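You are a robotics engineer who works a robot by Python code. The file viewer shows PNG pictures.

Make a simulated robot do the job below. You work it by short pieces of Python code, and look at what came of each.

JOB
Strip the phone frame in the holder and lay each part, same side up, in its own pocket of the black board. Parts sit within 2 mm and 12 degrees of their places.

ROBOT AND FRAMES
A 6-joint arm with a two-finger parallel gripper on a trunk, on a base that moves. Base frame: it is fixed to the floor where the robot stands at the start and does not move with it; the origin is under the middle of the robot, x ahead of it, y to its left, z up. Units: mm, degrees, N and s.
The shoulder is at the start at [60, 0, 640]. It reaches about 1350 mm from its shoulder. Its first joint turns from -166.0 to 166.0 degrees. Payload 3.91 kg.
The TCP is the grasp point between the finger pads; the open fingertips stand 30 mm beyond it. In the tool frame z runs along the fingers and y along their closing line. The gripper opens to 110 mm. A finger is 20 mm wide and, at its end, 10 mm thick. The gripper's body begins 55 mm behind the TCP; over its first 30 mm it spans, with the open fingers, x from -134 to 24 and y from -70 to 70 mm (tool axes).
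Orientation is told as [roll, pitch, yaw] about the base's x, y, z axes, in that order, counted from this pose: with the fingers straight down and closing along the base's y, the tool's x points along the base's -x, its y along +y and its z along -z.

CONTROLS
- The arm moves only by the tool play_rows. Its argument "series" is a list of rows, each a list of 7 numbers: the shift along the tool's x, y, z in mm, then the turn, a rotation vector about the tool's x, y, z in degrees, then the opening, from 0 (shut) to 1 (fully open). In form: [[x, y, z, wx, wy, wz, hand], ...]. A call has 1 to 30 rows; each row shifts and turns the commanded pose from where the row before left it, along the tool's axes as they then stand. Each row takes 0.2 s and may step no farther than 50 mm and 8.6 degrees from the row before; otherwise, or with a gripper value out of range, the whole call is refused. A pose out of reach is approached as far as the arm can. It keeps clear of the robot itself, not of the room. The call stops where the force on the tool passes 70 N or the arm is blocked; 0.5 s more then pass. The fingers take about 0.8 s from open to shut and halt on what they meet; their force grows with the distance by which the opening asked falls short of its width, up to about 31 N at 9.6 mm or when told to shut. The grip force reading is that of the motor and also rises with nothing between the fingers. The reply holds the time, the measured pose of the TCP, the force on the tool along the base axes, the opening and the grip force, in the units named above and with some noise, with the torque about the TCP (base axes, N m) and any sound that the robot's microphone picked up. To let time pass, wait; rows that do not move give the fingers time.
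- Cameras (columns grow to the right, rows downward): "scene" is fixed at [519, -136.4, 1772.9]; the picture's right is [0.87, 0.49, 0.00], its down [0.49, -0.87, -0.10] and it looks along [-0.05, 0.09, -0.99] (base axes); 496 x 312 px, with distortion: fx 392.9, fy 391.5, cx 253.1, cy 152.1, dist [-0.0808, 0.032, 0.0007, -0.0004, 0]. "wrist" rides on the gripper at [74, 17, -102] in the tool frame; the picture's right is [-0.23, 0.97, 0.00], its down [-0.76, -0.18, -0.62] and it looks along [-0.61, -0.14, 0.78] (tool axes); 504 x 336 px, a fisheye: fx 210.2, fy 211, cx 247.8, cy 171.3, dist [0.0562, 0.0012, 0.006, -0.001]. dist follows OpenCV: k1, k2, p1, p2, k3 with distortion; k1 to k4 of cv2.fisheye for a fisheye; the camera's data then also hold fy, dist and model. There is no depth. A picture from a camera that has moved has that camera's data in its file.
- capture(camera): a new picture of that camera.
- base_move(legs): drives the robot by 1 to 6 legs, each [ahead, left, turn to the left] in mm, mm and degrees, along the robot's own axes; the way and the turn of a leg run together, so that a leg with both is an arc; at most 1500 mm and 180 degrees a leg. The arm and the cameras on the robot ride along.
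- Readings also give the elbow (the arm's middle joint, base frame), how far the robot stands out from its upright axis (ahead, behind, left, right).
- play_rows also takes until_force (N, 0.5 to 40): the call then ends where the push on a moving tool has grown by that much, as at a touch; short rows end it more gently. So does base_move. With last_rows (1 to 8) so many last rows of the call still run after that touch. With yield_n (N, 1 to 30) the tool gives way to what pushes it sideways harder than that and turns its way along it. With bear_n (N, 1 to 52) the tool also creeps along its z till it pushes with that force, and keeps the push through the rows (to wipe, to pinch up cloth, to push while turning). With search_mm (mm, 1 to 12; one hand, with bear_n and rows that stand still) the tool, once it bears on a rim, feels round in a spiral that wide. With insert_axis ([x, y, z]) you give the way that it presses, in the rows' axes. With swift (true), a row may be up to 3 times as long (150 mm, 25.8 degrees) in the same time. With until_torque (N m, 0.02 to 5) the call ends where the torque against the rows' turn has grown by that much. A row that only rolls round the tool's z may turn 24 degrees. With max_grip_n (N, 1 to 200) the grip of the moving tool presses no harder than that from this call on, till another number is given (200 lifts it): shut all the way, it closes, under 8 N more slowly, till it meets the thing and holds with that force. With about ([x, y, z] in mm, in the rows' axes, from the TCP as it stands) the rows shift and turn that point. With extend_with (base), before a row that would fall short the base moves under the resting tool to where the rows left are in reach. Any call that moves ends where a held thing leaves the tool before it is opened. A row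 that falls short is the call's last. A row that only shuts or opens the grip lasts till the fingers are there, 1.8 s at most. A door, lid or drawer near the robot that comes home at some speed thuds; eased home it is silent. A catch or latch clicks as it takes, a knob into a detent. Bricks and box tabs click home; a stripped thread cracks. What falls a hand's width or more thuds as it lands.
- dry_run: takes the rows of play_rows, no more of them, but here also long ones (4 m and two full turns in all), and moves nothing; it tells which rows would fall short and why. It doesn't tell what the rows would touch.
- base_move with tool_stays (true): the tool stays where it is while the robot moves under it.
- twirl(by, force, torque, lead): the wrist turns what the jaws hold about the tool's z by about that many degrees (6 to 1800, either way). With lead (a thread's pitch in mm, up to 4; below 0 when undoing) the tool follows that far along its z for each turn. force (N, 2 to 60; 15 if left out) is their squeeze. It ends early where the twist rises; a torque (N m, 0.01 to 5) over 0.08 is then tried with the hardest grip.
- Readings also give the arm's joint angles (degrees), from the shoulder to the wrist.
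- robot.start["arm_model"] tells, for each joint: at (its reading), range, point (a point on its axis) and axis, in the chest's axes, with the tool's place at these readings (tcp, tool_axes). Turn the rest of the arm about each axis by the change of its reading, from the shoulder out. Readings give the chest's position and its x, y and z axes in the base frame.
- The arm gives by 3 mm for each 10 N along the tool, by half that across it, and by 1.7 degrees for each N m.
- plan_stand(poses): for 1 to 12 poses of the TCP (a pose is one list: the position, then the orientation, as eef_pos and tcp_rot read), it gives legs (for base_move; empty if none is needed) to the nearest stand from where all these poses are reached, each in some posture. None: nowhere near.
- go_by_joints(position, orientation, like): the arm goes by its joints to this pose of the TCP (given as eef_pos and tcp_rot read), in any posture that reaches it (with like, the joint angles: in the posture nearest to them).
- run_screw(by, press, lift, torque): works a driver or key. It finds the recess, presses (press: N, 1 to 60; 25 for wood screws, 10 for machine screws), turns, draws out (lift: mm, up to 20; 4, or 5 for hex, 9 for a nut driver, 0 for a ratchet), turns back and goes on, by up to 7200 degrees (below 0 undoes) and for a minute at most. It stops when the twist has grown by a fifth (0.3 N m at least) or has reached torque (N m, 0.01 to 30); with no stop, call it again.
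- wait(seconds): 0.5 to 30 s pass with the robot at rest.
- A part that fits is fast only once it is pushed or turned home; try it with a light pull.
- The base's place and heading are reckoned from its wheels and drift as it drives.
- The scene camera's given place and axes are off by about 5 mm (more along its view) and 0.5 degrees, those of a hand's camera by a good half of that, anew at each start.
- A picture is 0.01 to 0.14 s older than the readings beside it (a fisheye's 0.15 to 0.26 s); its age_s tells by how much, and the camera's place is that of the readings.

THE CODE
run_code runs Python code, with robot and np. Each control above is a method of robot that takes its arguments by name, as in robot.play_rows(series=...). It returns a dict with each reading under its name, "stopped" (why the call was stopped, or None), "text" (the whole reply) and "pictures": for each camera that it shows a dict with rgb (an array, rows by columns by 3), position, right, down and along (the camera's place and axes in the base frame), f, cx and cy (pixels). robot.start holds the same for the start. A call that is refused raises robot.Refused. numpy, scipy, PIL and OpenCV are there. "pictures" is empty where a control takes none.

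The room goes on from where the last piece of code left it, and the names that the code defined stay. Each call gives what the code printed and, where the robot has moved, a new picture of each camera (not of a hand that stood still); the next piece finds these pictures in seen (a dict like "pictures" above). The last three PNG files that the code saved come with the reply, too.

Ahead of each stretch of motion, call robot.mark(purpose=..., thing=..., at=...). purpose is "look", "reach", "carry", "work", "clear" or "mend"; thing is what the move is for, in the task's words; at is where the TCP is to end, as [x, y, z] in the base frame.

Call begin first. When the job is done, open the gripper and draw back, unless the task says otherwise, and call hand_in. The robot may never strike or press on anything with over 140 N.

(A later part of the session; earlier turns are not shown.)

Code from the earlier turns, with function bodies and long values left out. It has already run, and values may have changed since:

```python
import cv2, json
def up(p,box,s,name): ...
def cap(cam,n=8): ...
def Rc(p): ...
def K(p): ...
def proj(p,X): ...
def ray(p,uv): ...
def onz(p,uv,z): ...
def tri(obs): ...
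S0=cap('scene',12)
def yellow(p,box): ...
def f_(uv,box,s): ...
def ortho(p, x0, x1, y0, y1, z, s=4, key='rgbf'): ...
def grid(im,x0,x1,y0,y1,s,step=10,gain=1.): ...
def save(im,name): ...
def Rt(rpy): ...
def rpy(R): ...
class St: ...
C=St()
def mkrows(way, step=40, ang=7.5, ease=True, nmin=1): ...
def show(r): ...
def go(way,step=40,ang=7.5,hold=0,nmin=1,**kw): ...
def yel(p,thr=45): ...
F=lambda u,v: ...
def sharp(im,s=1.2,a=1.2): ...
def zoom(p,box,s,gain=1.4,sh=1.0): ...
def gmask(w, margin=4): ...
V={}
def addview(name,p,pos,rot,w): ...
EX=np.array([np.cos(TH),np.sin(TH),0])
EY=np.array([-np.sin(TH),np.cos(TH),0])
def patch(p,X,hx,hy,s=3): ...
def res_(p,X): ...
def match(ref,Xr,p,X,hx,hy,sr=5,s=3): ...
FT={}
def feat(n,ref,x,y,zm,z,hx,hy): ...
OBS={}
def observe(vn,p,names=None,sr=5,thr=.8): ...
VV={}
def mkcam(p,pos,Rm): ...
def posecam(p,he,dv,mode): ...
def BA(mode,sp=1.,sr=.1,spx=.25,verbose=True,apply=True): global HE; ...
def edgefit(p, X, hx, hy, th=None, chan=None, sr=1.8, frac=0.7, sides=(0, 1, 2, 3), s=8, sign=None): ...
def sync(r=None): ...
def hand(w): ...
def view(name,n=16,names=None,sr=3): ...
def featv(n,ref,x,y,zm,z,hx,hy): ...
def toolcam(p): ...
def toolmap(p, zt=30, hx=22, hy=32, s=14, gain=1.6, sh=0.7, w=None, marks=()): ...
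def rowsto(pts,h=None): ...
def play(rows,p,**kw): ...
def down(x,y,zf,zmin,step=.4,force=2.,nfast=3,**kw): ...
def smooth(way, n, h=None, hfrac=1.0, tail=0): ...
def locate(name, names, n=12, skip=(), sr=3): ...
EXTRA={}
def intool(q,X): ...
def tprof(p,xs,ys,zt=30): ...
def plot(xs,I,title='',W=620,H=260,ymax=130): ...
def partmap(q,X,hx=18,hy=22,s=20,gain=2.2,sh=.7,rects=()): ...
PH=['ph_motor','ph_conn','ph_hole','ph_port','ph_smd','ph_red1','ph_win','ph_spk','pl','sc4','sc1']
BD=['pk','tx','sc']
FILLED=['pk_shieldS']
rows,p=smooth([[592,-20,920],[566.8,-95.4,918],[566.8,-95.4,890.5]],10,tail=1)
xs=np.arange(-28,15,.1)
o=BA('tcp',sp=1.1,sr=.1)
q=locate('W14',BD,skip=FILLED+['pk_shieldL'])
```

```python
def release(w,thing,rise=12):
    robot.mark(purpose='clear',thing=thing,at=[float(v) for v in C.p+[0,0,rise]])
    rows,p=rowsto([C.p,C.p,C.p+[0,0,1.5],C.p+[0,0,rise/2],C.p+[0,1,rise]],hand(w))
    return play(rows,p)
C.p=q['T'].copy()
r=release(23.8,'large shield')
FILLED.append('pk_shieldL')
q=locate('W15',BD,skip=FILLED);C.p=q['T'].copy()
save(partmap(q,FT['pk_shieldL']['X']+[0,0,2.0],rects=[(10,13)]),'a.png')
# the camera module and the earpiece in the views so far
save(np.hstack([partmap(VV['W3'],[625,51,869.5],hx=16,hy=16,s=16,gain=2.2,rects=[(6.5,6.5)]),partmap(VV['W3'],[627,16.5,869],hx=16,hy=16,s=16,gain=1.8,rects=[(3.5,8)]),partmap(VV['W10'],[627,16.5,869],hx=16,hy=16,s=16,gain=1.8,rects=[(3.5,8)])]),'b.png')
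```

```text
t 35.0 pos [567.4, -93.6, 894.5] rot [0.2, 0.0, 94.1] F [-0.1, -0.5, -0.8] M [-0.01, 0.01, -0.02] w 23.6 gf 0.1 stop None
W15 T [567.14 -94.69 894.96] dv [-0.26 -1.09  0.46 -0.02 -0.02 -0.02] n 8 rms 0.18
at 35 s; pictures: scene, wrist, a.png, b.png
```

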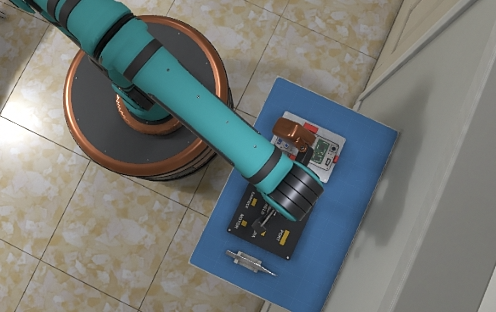

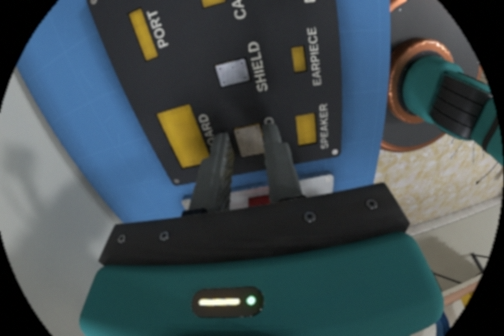

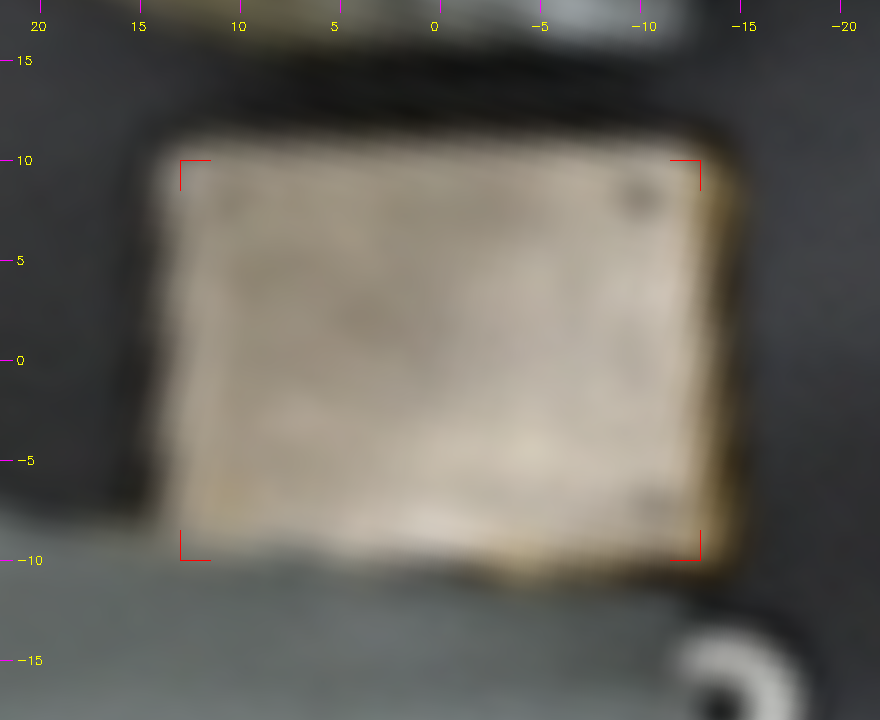

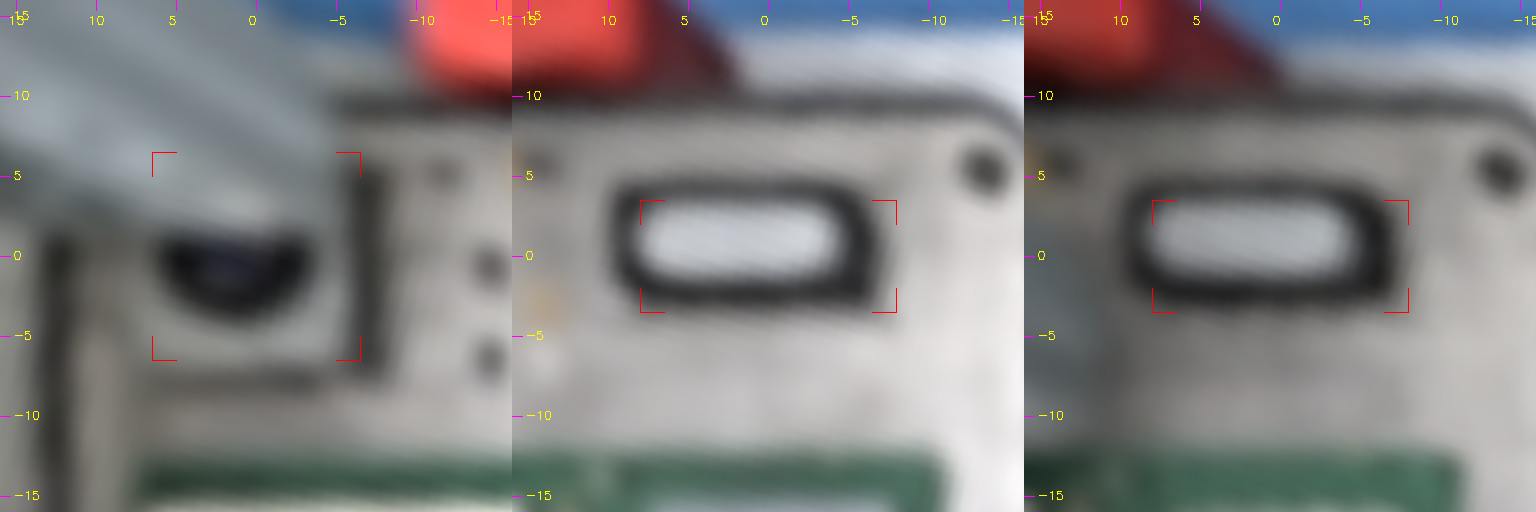

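```python
robot.mark(purpose='reach',thing='logic board in the phone frame',at=[599.8,32,898])
rows,p=smooth([[572,-80,922],[599.8,32,926],[599.8,32,905]],10,h=hand(28.6),hfrac=.6,tail=1)
r=play(rows,p)
q=locate('W16',PH);C.p=q['T'].copy()
XB=np.array([600.4,29.3,868.3])
print(edgefit(q,XB,13,26.5,chan=[-1,.8,0],frac=.6))
print(edgefit(VV['W10'],XB,13,26.5,chan=[-1,.8,0],frac=.6))
save(toolmap(q,q['T'][2]-868.3,hx=34,gain=1.8),'a.png');save(zoom(q,(170,70,400,210),6,1.3,.7),'b.png')
```

```text
t 37.4 pos [598.7, 33.3, 906.0] rot [0.0, 0.0, 94.0] F [-0.3, 0.1, 0.0] M [0.0, -0.02, 0.01] w 27.7 gf 0.1 stop None
W16 T [598.86  31.97 906.75] dv [ 0.16 -1.33  0.75 -0.04  0.07  0.01] n 16 rms 0.09
(array([600.24,  30.31, 868.3 ]), array([27.71, 53.43]), array([4.06, 3.53, 5.37, 3.73]))
(array([601.1 ,  16.49, 868.3 ]), array([27.85, 25.66]), array([ 3.53, -5.4 , 40.19,  3.93]))
at 37 s; pictures: scene, wrist, a.png, b.png
```

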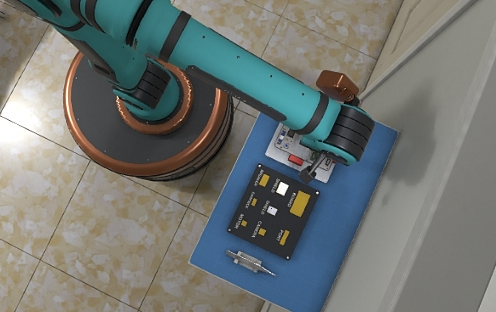

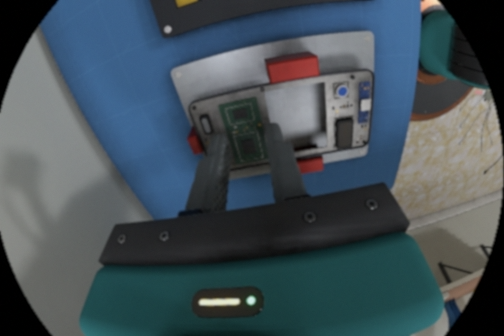

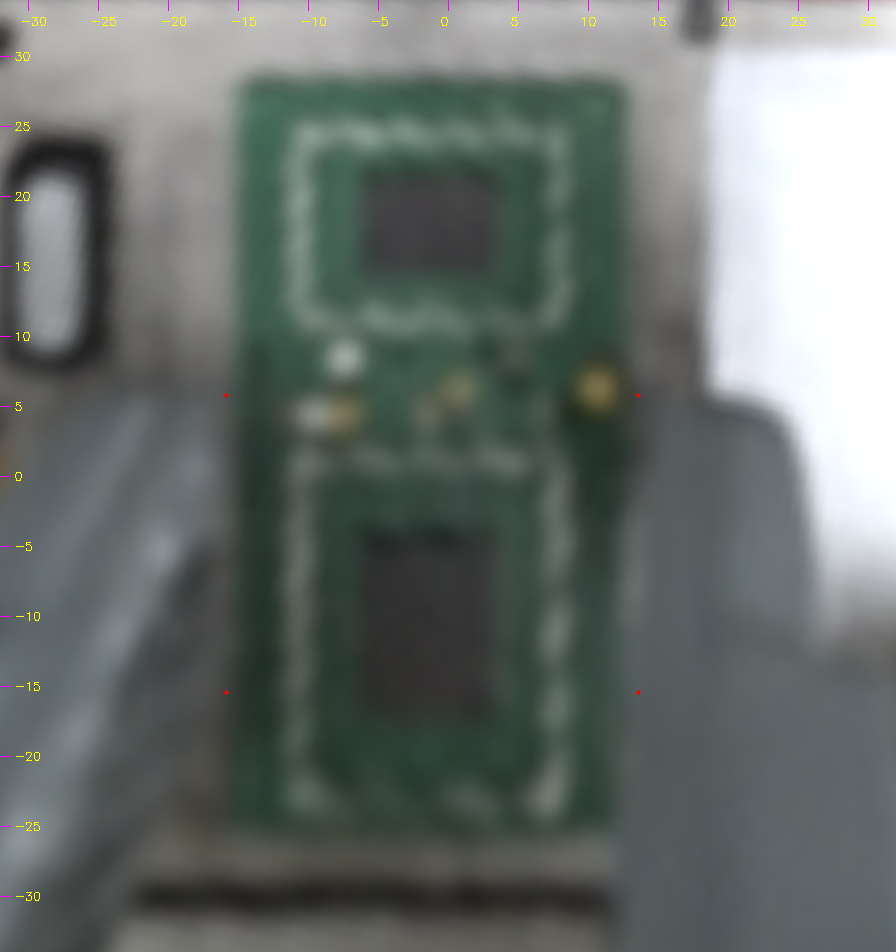

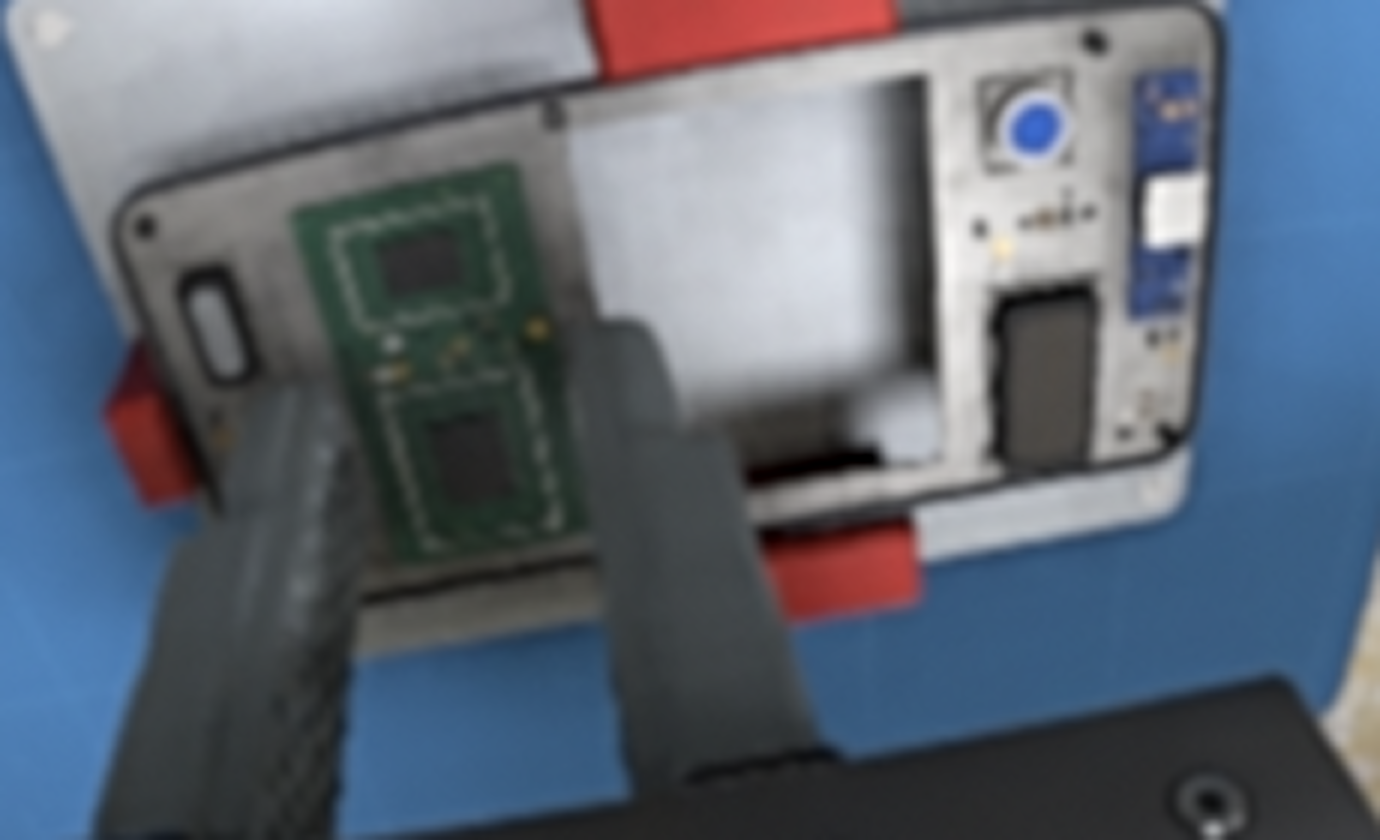

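```python
C.h=C.h+3.1/110
r=down(C.p[0]+.2,33.0,900.5,894,step=.35,nfast=4)
q=locate('W17',PH);C.p=q['T'].copy()
print('board in tool',intool(q,[600.24,30.3,868.3]))
save(toolmap(q,q['T'][2]-868.3,hx=34,gain=1.8),'a.png')
```

```text
t 38.7 pos [598.9, 34.1, 902.6] rot [0.0, -0.1, 94.0] F [1.0, 0.5, 0.8] M [0.0, -0.03, -0.01] w 31.6 gf 0.1 stop stopped in row 4: the force on the tool changed by as much as was asked; the commanded pose now lies on the row's line, as far along as the tool got
W17 T [599.42  33.47 901.81] dv [ 0.52 -0.63 -0.79 -0.04  0.    0.07] n 16 rms 0.1
board in tool [ 3.25 -0.6  33.51]
at 39 s; pictures: scene, wrist, a.png
```

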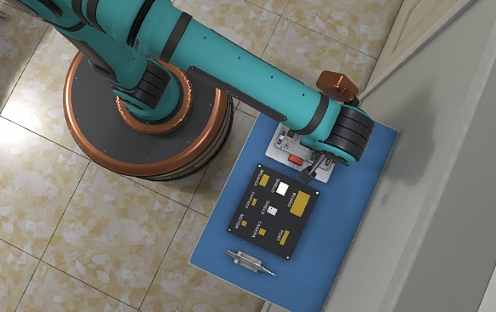

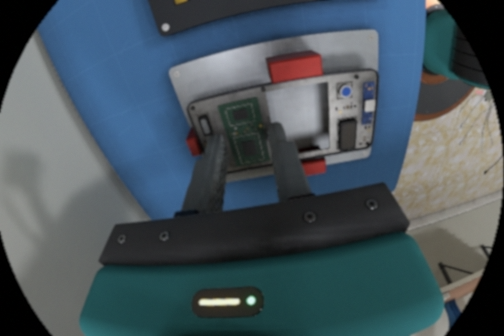

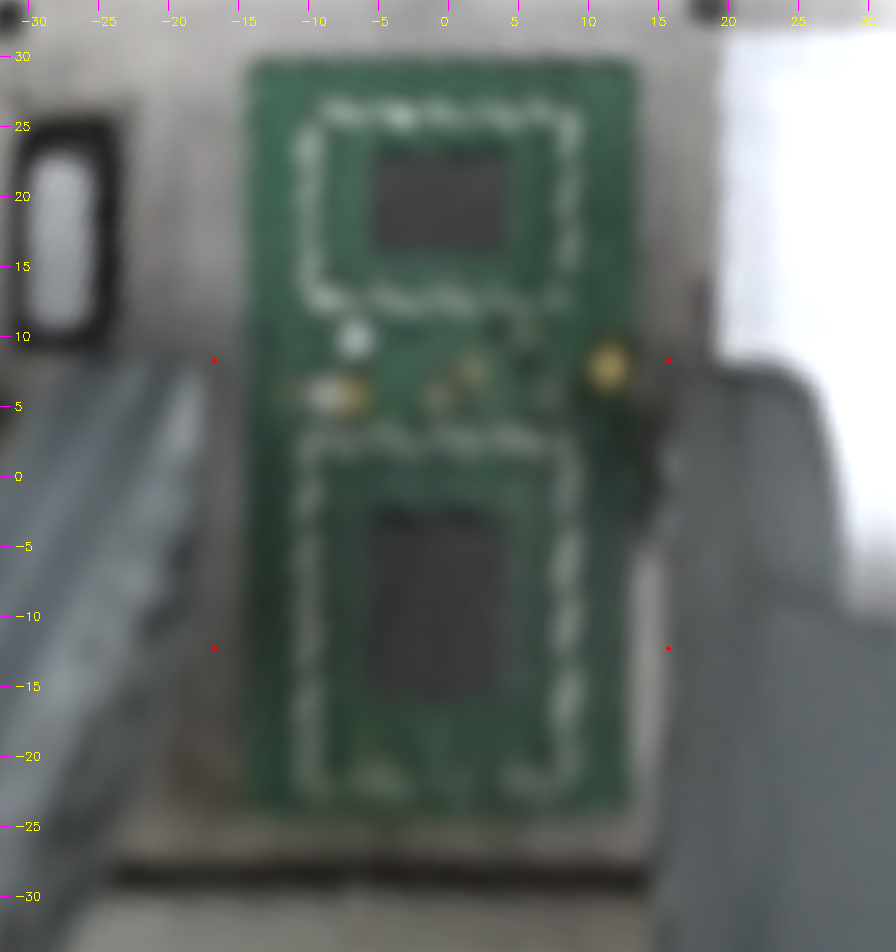

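```python
robot.mark(purpose='reach',thing='camera module in the phone frame',at=[624.3,51,900])
rows,p=smooth([[599.4,33.4,912],[624.3,51,912],[624.3,51,907]],6,tail=1)
h0=C.h;h1=hand(17.3)
for i,rw in enumerate(rows): rw[6]=float(h0+(h1-h0)*min(1,max(0,(i-.5)/3)))
r=play(rows,p)
q=locate('W18',PH);C.p=q['T'].copy()
save(toolmap(q,q['T'][2]-870.5,hx=24,hy=26,s=18,gain=2),'a.png');save(zoom(q,(170,40,420,210),5,1.3,.7),'b.png')
```

```text
t 40.2 pos [625.2, 50.8, 907.2] rot [0.2, 0.2, 94.1] F [-0.2, -0.4, -0.1] M [-0.01, 0.04, -0.02] w 16.8 gf 0.1 stop None
W18 T [623.72  50.56 907.71] dv [-1.48 -0.24  0.51  0.02  0.1  -0.14] n 14 rms 0.34
at 40 s; pictures: scene, wrist, a.png, b.png
```

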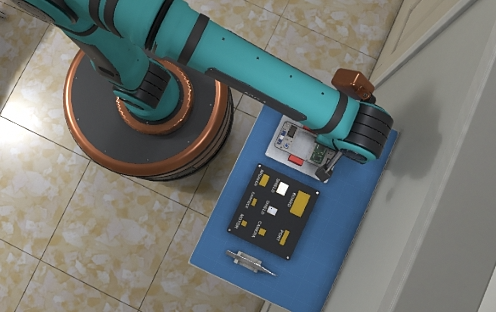

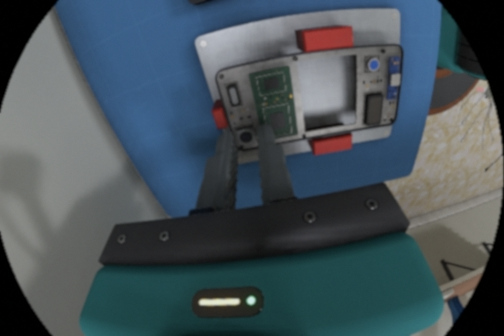

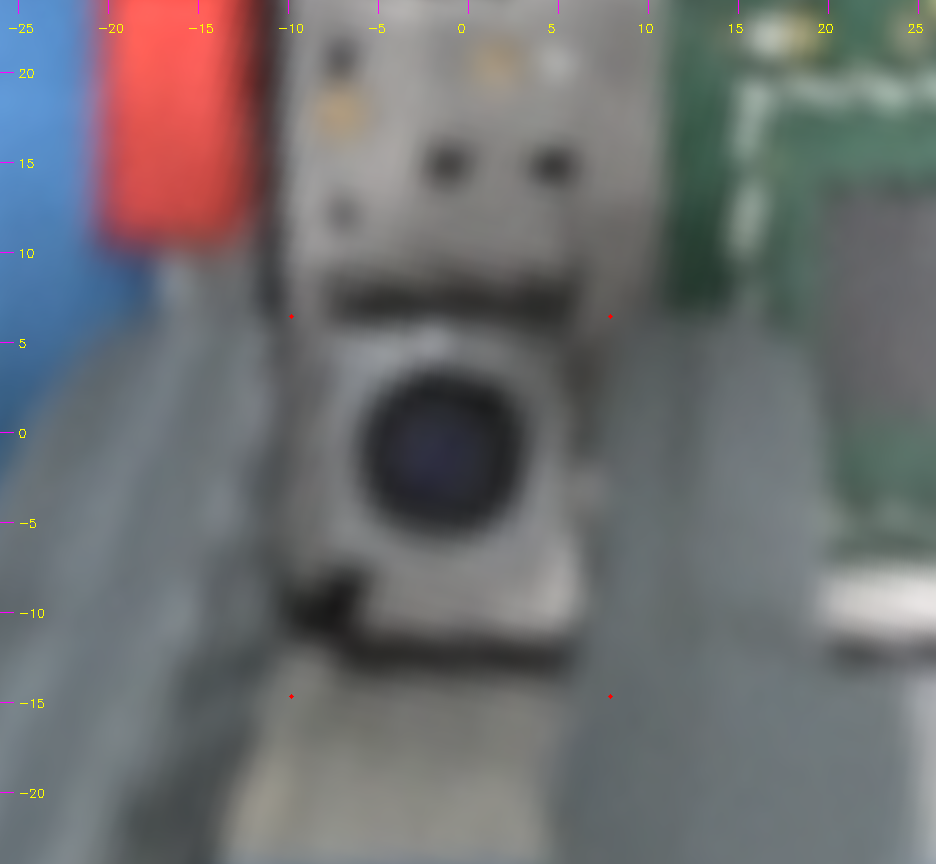

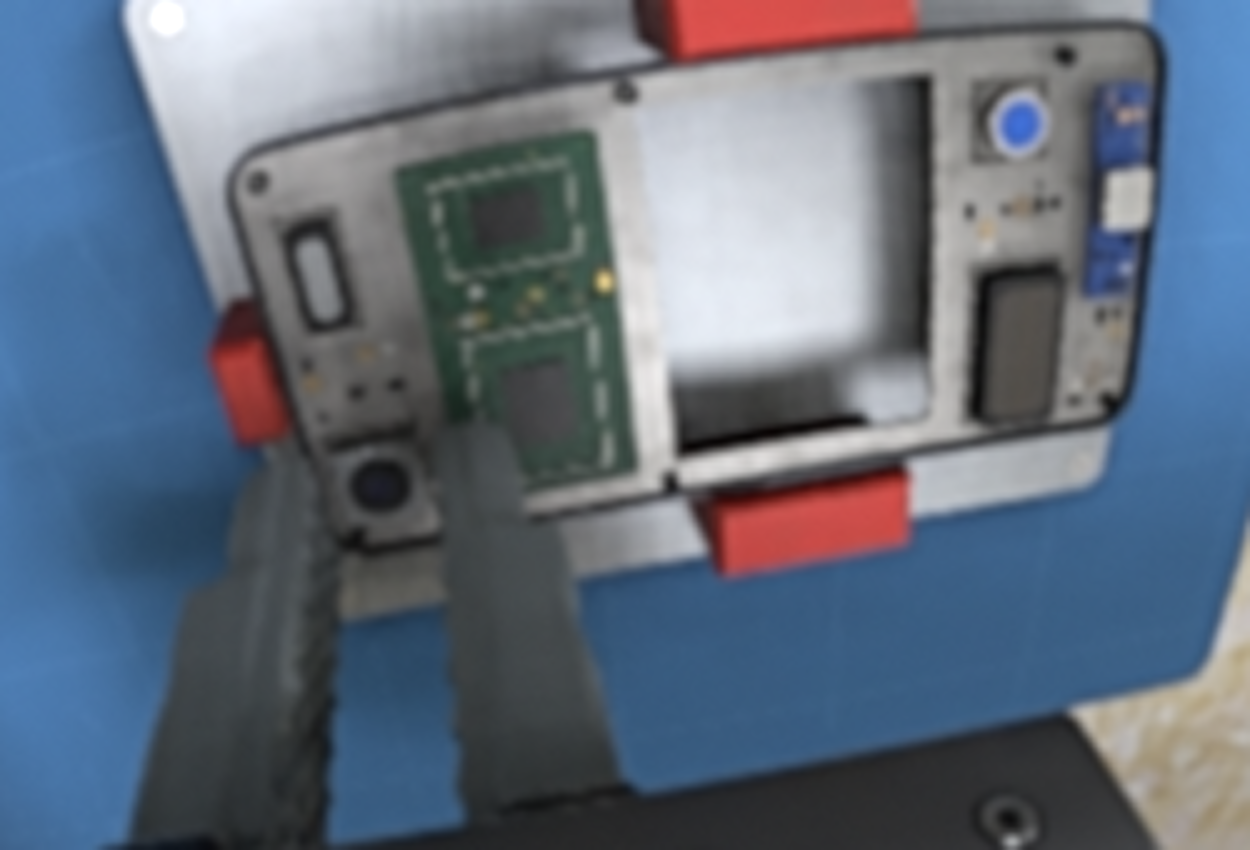

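```python
r=down(C.p[0]+.8,C.p[1]+.4,903,896,step=.4)
q=locate('W19',PH);C.p=q['T'].copy()
save(toolmap(q,q['T'][2]-870.5,hx=24,hy=26,s=18,gain=2),'a.png')
```

```text
t 42.8 pos [625.7, 51.7, 902.2] rot [0.2, 0.1, 94.1] F [0.6, 0.9, 0.6] M [0.0, 0.02, -0.04] w 16.8 gf 0.1 stop stopped in row 11: the force on the tool changed by as much as was asked; the commanded pose now lies on the row's line, as far along as the tool got
W19 T [625.43  51.8  900.85] dv [-0.27  0.1  -1.35  0.04  0.08 -0.08] n 13 rms 0.41
at 43 s; pictures: scene, wrist, a.png
```

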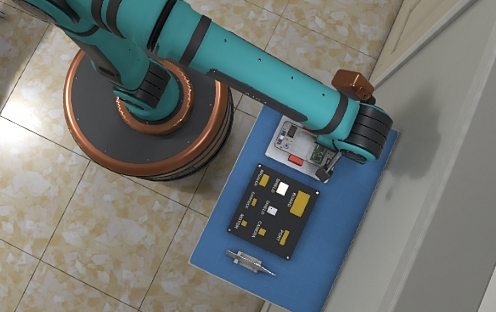

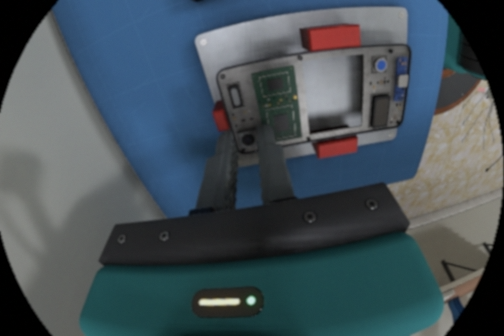

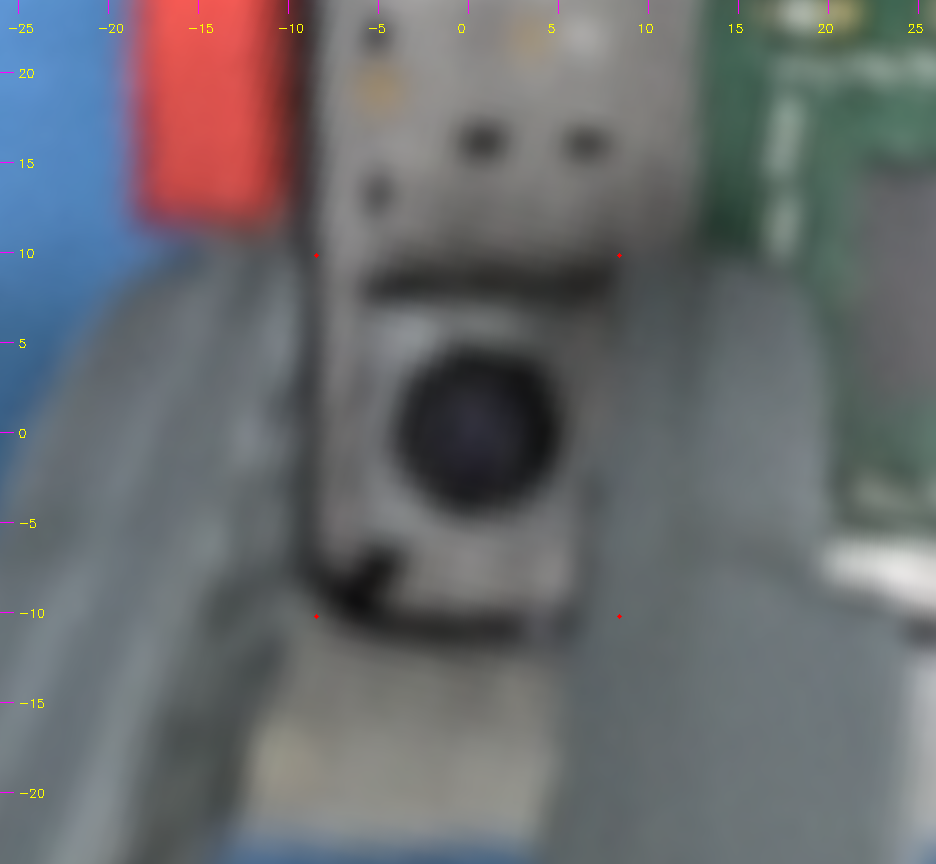

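```python
for n in ['W16','W17','W18','W19']: V[n]=EXTRA[n]
def featt(n,ref,xt,yt,zm,z,hx,hy):
    q=VV[ref];X=q['T']+q['Rl']@np.array([xt,yt,q['T'][2]-zm]);uv=proj(q,X);FT[n]=dict(ref=ref,uv=uv,X=onz(q,uv,z)[0],hx=hx,hy=hy)
featt('pb_chipS','W17',19.7,-.5,868.3,869,6.5,5);featt('pb_gold','W17',7.8,11.5,868.3,868.3,2,2.5);featt('pb_dots','W17',7.5,-7,868.3,868.3,3.5,4)
featt('pb_fence','W17',25,-8,868.3,868.5,4,3);featt('pb_corner','W17',29.5,-14,868.3,868,2.5,2.5)
featt('pn_dots','W18',15,1.8,870.5,866.5,5,2.5);featt('pn_dots2','W18',19.5,-7,870.5,866.5,2,4);featt('pn_dots3','W18',20.5,3.3,870.5,866.5,4,2.2)
featt('pc_lens','W18',-1.1,-1.3,870.5,870.5,5,5.5)
featt('pe_mesh','W17',17,-27.6,868.3,869,2.9,7.2)
for it in range(2):
    for vn in['W3','W4','W5','W10','W11','W16','W17','W18','W19']:
        observe(vn,VV[vn],names=PH+['pb_','pn_','pc_','pe_'],sr=2,thr=.85)
    for k in list(OBS):
        if k[1] in('pb_chipS','pb_fence') and k[0] in('W3','W4','W5'): OBS.pop(k)
    o=BA('tcp',sp=1.1,sr=.1,verbose=it==1)
for n in o:
    if n.startswith(('ph','pb','pn','pc','pe')): print(n,o[n],[v for v in V if (v,n) in OBS])
for v in['W5','W8','W11','W17','W19']: print(v,VV[v]['T'])
print(o['tx_motor'],o['pk_motor'])
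```

```text
tcp cost 89.6 he [ 2.28  1.04 -1.2   0.04 -0.38 -0.09]
tcp cost 85.5 he [ 2.28  1.04 -1.2   0.04 -0.38 -0.09]
W0 dv [ 0.43  0.72  1.79  0.08 -0.03 -0.02] tcp-read [0.43 0.72 1.79] rpy [ 0.08 -0.03 -0.02] n 18 rms 0.14
W1 dv [-0.49  0.6  -0.91 -0.03 -0.03  0.11] tcp-read [-0.49  0.6  -0.91] rpy [-0.14  0.29 35.81] n 15 rms 0.11
W2 dv [-0.27  0.03  0.46 -0.01  0.01 -0.18] tcp-read [-0.27  0.03  0.46] rpy [ 0.2   0.01 69.82] n 27 rms 0.23
W3 dv [ 0.71 -0.04  0.43  0.05  0.    0.04] tcp-read [ 0.71 -0.04  0.43] rpy [ 0.1  -0.05 94.04] n 24 rms 0.13
W4 dv [ 0.3   0.25 -0.26  0.01 -0.03  0.05] tcp-read [ 0.3   0.25 -0.26] rpy [ 0.17 -0.01 94.05] n 20 rms 0.14
W5 dv [ 0.96  0.94  0.12  0.04 -0.02  0.04] tcp-read [0.96 0.94 0.12] rpy [ 0.18 -0.04 94.04] n 17 rms 0.15
W7 dv [-1.01  0.56  0.69  0.    0.01  0.03] tcp-read [-1.01  0.56  0.69] rpy [-0.09  0.19 94.03] n 9 rms 0.05
W8 dv [ 0.11  0.27 -0.04  0.01 -0.    0.02] tcp-read [ 0.11  0.27 -0.04] rpy [-0.1   0.19 94.02] n 9 rms 0.06
W9 dv [-0.18  0.15 -0.43 -0.01 -0.02  0.03] tcp-read [-0.18  0.15 -0.43] rpy [-0.02  0.11 94.03] n 10 rms 0.05
W10 dv [-0.09 -0.05  0.47  0.01  0.   -0.01] tcp-read [-0.09 -0.05  0.47] rpy [ 0.    0.19 93.99] n 21 rms 0.08
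W11 dv [-0.76 -0.37 -1.21 -0.03 -0.02  0.02] tcp-read [-0.76 -0.37 -1.21] rpy [-0.02  0.13 94.02] n 22 rms 0.08
W13 dv [ 0.96 -1.93 -0.59 -0.01 -0.01 -0.06] tcp-read [ 0.96 -1.93 -0.59] rpy [ 0.09  0.11 94.04] n 7 rms 0.13
W16 dv [ 0.19 -1.09  0.77 -0.03  0.    0.02] tcp-read [ 0.19 -1.09  0.77] rpy [ 0.    0.03 94.02] n 22 rms 0.08
W17 dv [ 0.58 -0.42 -0.8  -0.03 -0.04  0.06] tcp-read [ 0.58 -0.42 -0.8 ] rpy [-0.04 -0.07 94.06] n 22 rms 0.09
W18 dv [-1.38  0.05  0.67  0.    0.04 -0.08] tcp-read [-1.38  0.05  0.67] rpy [ 0.24  0.2  94.02] n 21 rms 0.22
W19 dv [-0.07  0.34 -1.16  0.01  0.03 -0.06] tcp-read [-0.07  0.34 -1.16] rpy [ 0.23  0.09 94.04] n 20 rms 0.28
ph_motor [525.82   5.01 869.14] ['W1', 'W3', 'W10', 'W11', 'W16', 'W17', 'W18', 'W19']
ph_conn [506.71  16.13 871.12] ['W0', 'W1', 'W2', 'W3', 'W4', 'W5', 'W10', 'W11', 'W16', 'W17', 'W18', 'W19']
ph_shS [601.33  12.96 872.31] ['W2', 'W3']
ph_ear [628.37  18.04 867.13] ['W2', 'W3']
ph_spk [520.19  42.85 865.78] ['W3', 'W4', 'W5', 'W10', 'W11', 'W16', 'W17']
ph_hole1 [517.26  -4.5  866.17] ['W2', 'W3', 'W4', 'W5', 'W10', 'W11', 'W16', 'W17', 'W18', 'W19']
ph_portR [506.97   4.39 866.69] ['W2', 'W3', 'W4', 'W5', 'W10', 'W11', 'W16', 'W17', 'W18', 'W19']
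ph_portL [506.8   27.28 869.83] ['W2', 'W3', 'W4', 'W5', 'W10', 'W11', 'W16', 'W17', 'W18', 'W19']
ph_smd [524.01  19.11 865.67] ['W3', 'W4', 'W5', 'W10', 'W11', 'W16', 'W17', 'W18', 'W19']
ph_hole2 [634.19   4.22 865.85] ['W3', 'W4', 'W5', 'W10', 'W11', 'W16', 'W17', 'W18', 'W19']
ph_hole3 [583.32  -0.8  866.42] ['W3', 'W10', 'W11', 'W16', 'W17', 'W18', 'W19']
ph_brdc [615.2    6.33 866.26] ['W2', 'W3', 'W4']
ph_shSc [610.72   7.92 871.77] ['W2', 'W3']
ph_red1 [559.8  -14.28 865.69] ['W4', 'W5', 'W10', 'W11', 'W16', 'W17']
ph_smd2 [503.45  45.25 865.31] ['W2', 'W3', 'W4', 'W5', 'W10', 'W11', 'W16', 'W17', 'W18', 'W19']
ph_win [539.38   0.   865.67] ['W3', 'W4', 'W5', 'W10', 'W11', 'W16', 'W17', 'W18', 'W19']
ph_spkT [519.97  31.1  868.2 ] ['W2', 'W3', 'W4', 'W5', 'W10', 'W11', 'W16', 'W17', 'W18', 'W19']
ph_shS2 [601.71  13.88 871.65] ['W2', 'W3', 'W4', 'W5']
ph_shS3 [608.8    8.87 871.55] ['W2', 'W3', 'W4', 'W5']
ph_gold [601.99  22.38 872.8 ] ['W2', 'W4', 'W5']
pb_chipS [600.23   9.72 878.64] ['W10', 'W11', 'W16', 'W17']
pb_gold [588.7   24.95 868.63] ['W3', 'W16', 'W17']
pb_dots [606.96  26.42 868.82] ['W10', 'W11', 'W16', 'W17', 'W18']
pb_fence [609.13   8.9  869.28] ['W10', 'W11', 'W16', 'W17', 'W18', 'W19']
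pb_corner [615.36   5.17 868.35] ['W3', 'W4', 'W10', 'W11', 'W16', 'W17', 'W18', 'W19']
pn_dots [623.54  38.68 863.79] ['W18', 'W19']
pn_dots2 [632.97  34.67 863.87] ['W11', 'W18', 'W19']
pn_dots3 [623.57  39.65 846.53] ['W18', 'W19']
pc_lens [624.83  52.37 869.64] ['W18', 'W19']
pe_mesh [628.09  18.68 868.55] ['W3', 'W10', 'W11', 'W16', 'W17', 'W18', 'W19']
W5 [602.36  12.24 899.92]
W8 [ 569.71 -144.03  883.06]
W11 [600.14  32.73 899.99]
W17 [599.48  33.68 901.8 ]
W19 [625.63  52.04 901.04]
[ 514.1  -199.81  851.28] [ 527.3  -198.77  849.35]
at 43 s; pictures: none, as the robot has not moved
```

```python
for n in('pb_chipS','pn_dots3','pn_dots','ph_gold'):
    FT.pop(n)
    for k in list(OBS):
        if k[1]==n: OBS.pop(k)
def wprof(q,X,d,t,ss,tt):
    G=np.asarray(X)[None,None]+ss[:,None,None]*d+tt[None,:,None]*t
    uv=proj(q,G).astype(np.float32);return cv2.remap(q['rgbf'],uv[...,0],uv[...,1],cv2.INTER_CUBIC).mean(1)
ss=np.arange(-12,12,.1);ims=[]
for v in['W4','W3','W16','W18']:
    q=VV[v];X=np.array([612,-1.5,866.2]);sl=X-q['position'];sl=np.array([sl@EX,sl@EY])/-sl[2]
    X2=np.array([636,12,866.2]);s2=X2-q['position'];s2=np.array([s2@EX,s2@EY])/-s2[2]
    ims.append(np.hstack([plot(ss,wprof(q,X,EY,EX,ss,np.arange(-5,5,.5)),v+' side rim slope %.2f'%sl[1],ymax=200,H=220),plot(ss,wprof(q,X2,EX,EY,ss,np.arange(-2,2,.5)),v+' end rim slope %.2f'%s2[0],ymax=200,H=220)]))
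save(np.vstack(ims),'a.png')
p=cap('wrist',50);q=dict(VV['W19']);q['rgbf']=p['rgbf']
save(zoom(q,(205,105,295,175),14,1.7,1.5),'b.png')
```

```text
at 43 s; pictures: a.png, b.png
```

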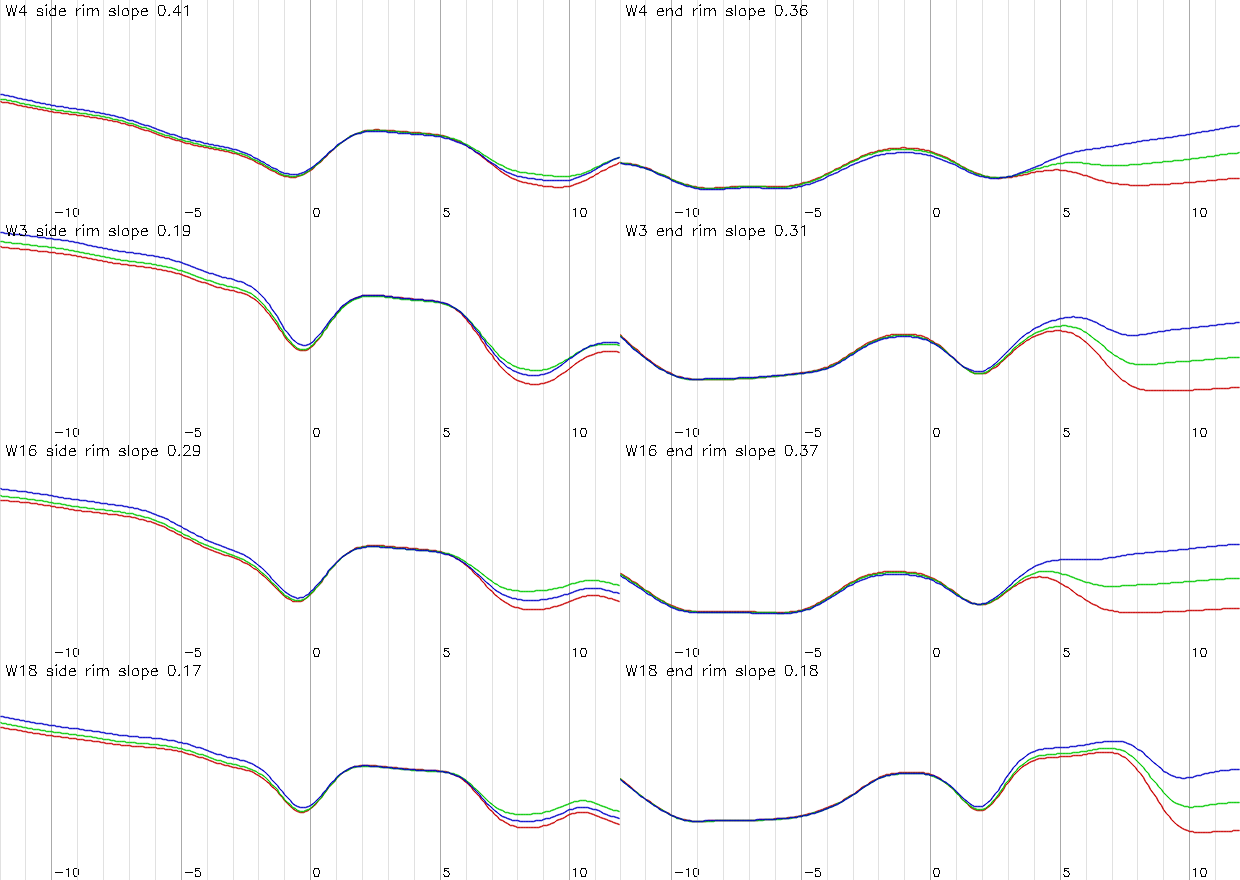

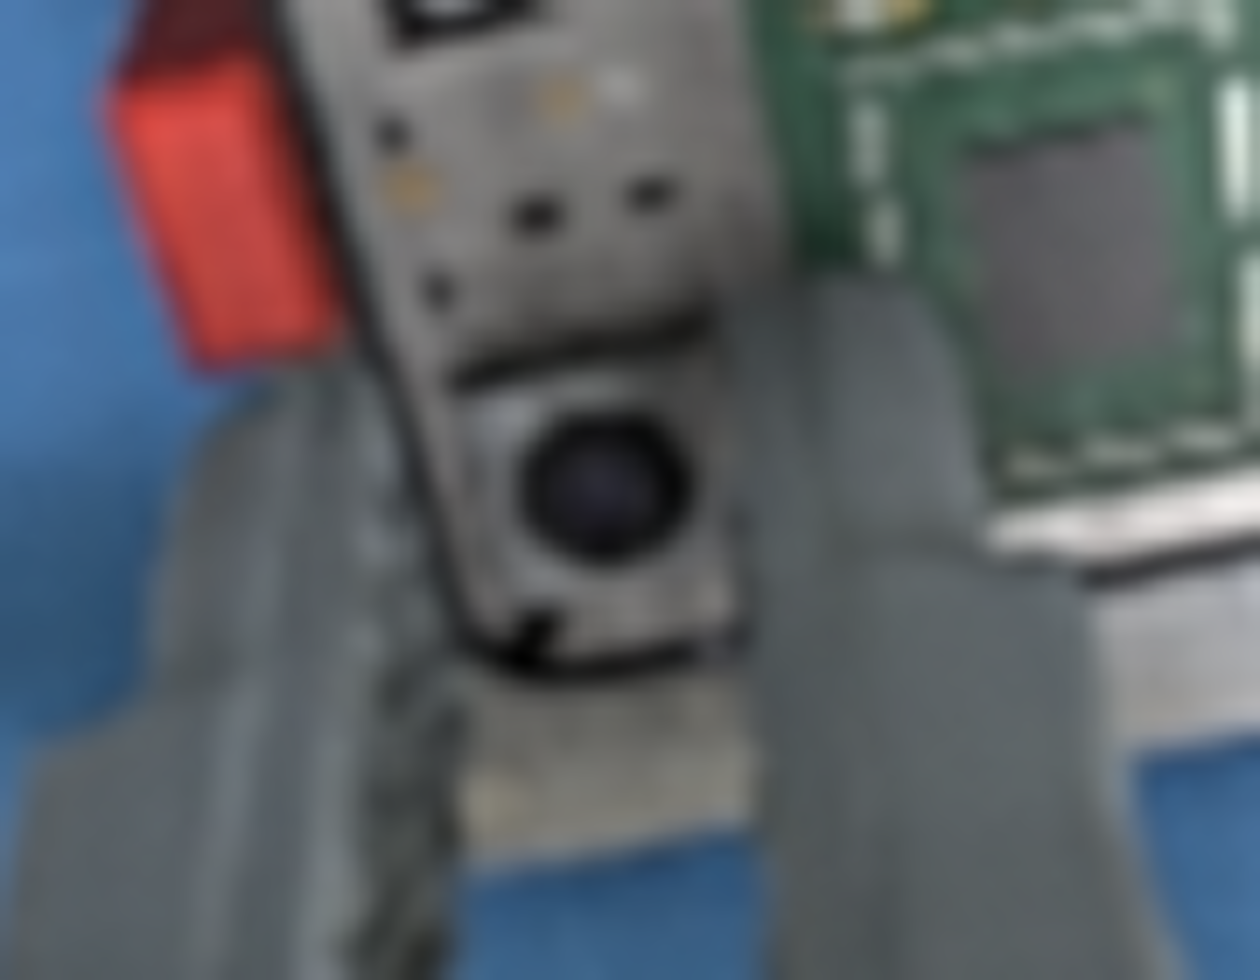

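```python
rows,p=rowsto([C.p+[-.6,0,-.3]],0.0)
r=play(rows,p,max_grip_n=11)
q=locate('W20',PH+['pb_','pe_']);C.p=q['T'].copy()
save(toolmap(q,q['T'][2]-870.5,hx=24,hy=26,s=18,gain=2),'a.png')
```

```text
t 43.6 pos [624.5, 51.2, 901.8] rot [0.0, -0.1, 94.0] F [-0.7, 0.8, 0.3] M [0.03, -0.02, 0.0] w 12.3 gf 9.1 stop None
W20 T [624.63  52.04 901.46] dv [ 0.13  0.84 -0.34 -0.04  0.03 -0.07] n 17 rms 0.29
at 44 s; pictures: scene, wrist, a.png
```

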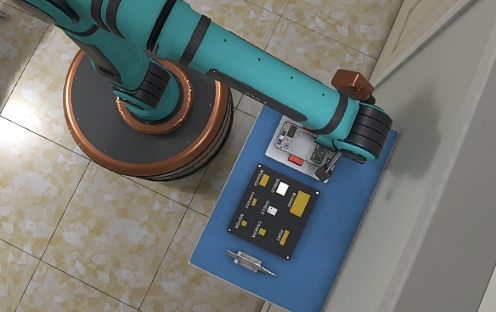

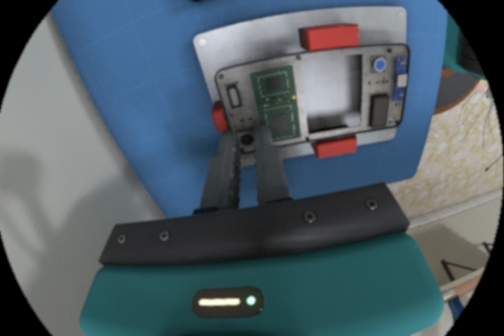

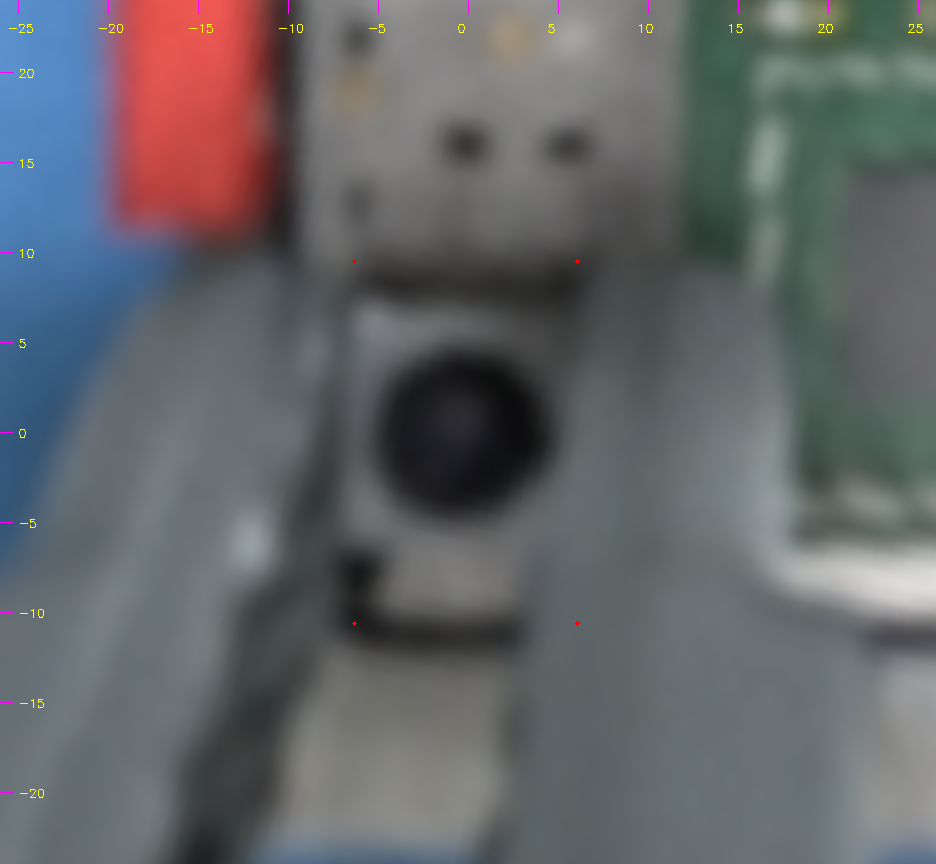

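```python
robot.mark(purpose='carry',thing='camera module to its CAMERA pocket',at=[574,-195.3,884])
rows,p=rowsto([C.p+[0,0,dz] for dz in(.5,1,1.6,2.3,3.2,4.5,6.5,9,11)])
r=play(rows,p)
q=locate('W21',PH+['pb_','pe_']);C.p=q['T'].copy()
save(toolmap(q,30.5,hx=24,hy=26,s=18,gain=2),'a.png')
```

```text
t 45.5 pos [625.0, 51.4, 905.7] rot [0.0, -0.2, 94.0] F [0.1, 0.6, -1.0] M [0.05, -0.03, 0.0] w 0.0 gf 21.6 stop stopped in row 8: the held thing left the tool; the commanded pose is now the measured one
W21 T [624.66  51.76 906.27] dv [-0.34  0.36  0.57 -0.04  0.   -0.04] n 17 rms 0.27
at 46 s; pictures: scene, wrist, a.png
```

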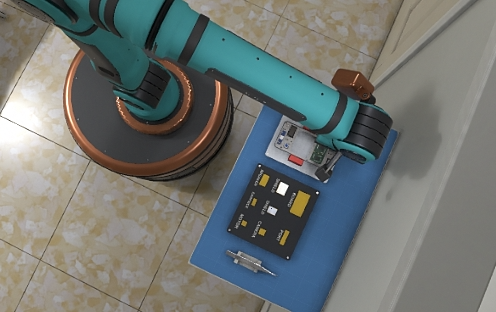

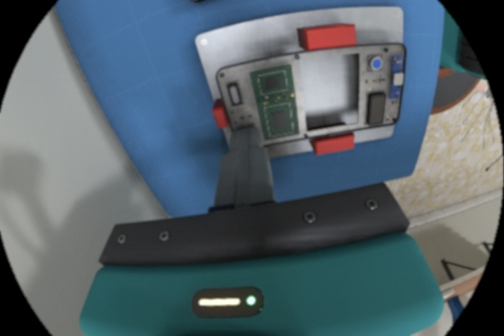

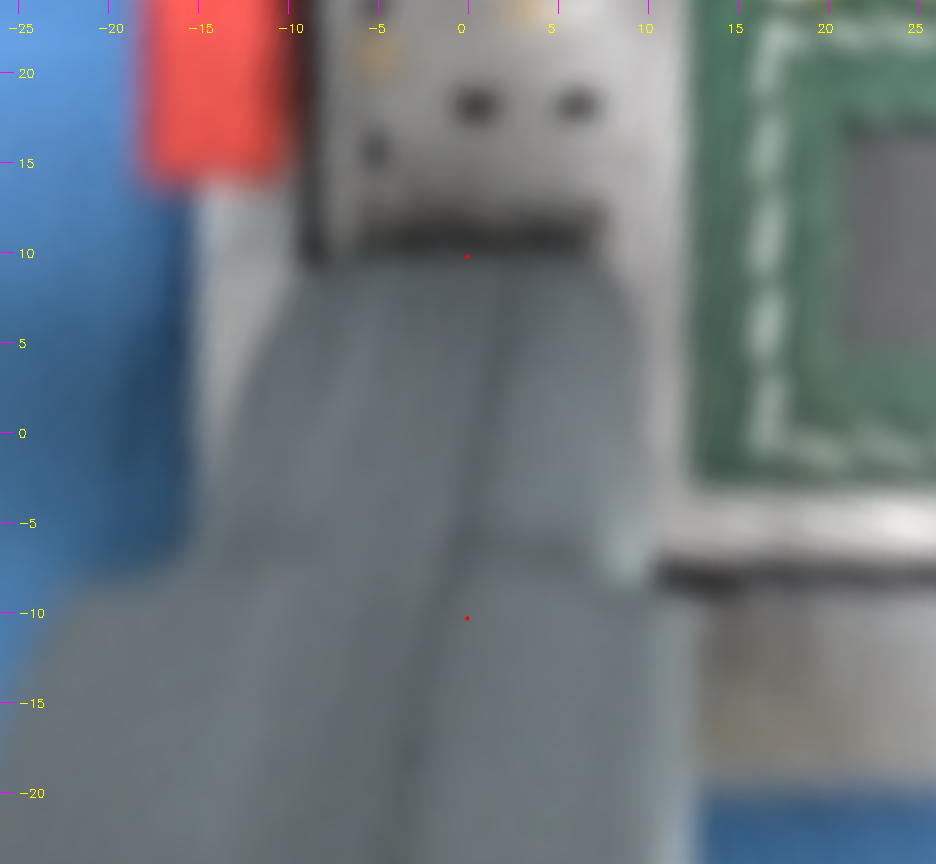

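```python
save(cv2.resize(VV['W18']['rgbf'],None,fx=2.5,fy=2.5,interpolation=cv2.INTER_CUBIC)*1.2,'a.png')
b=(680,860,-400,250)
ims=[grid(ortho(VV[v],*b,843,2),*b,2,20,1.3) for v in('W0','W2','W18')]
save(np.vstack(ims),'b.png')
b=(650,950,-1000,700)
ims=[grid(ortho(VV[v] if v!='S0' else S0,*b,0,.8),*b,.8,50,1.2) for v in('W0','W1','W2','W18','S0')]
save(np.vstack(ims),'c.png')
```

```text
at 46 s; pictures: a.png, b.png, c.png
```

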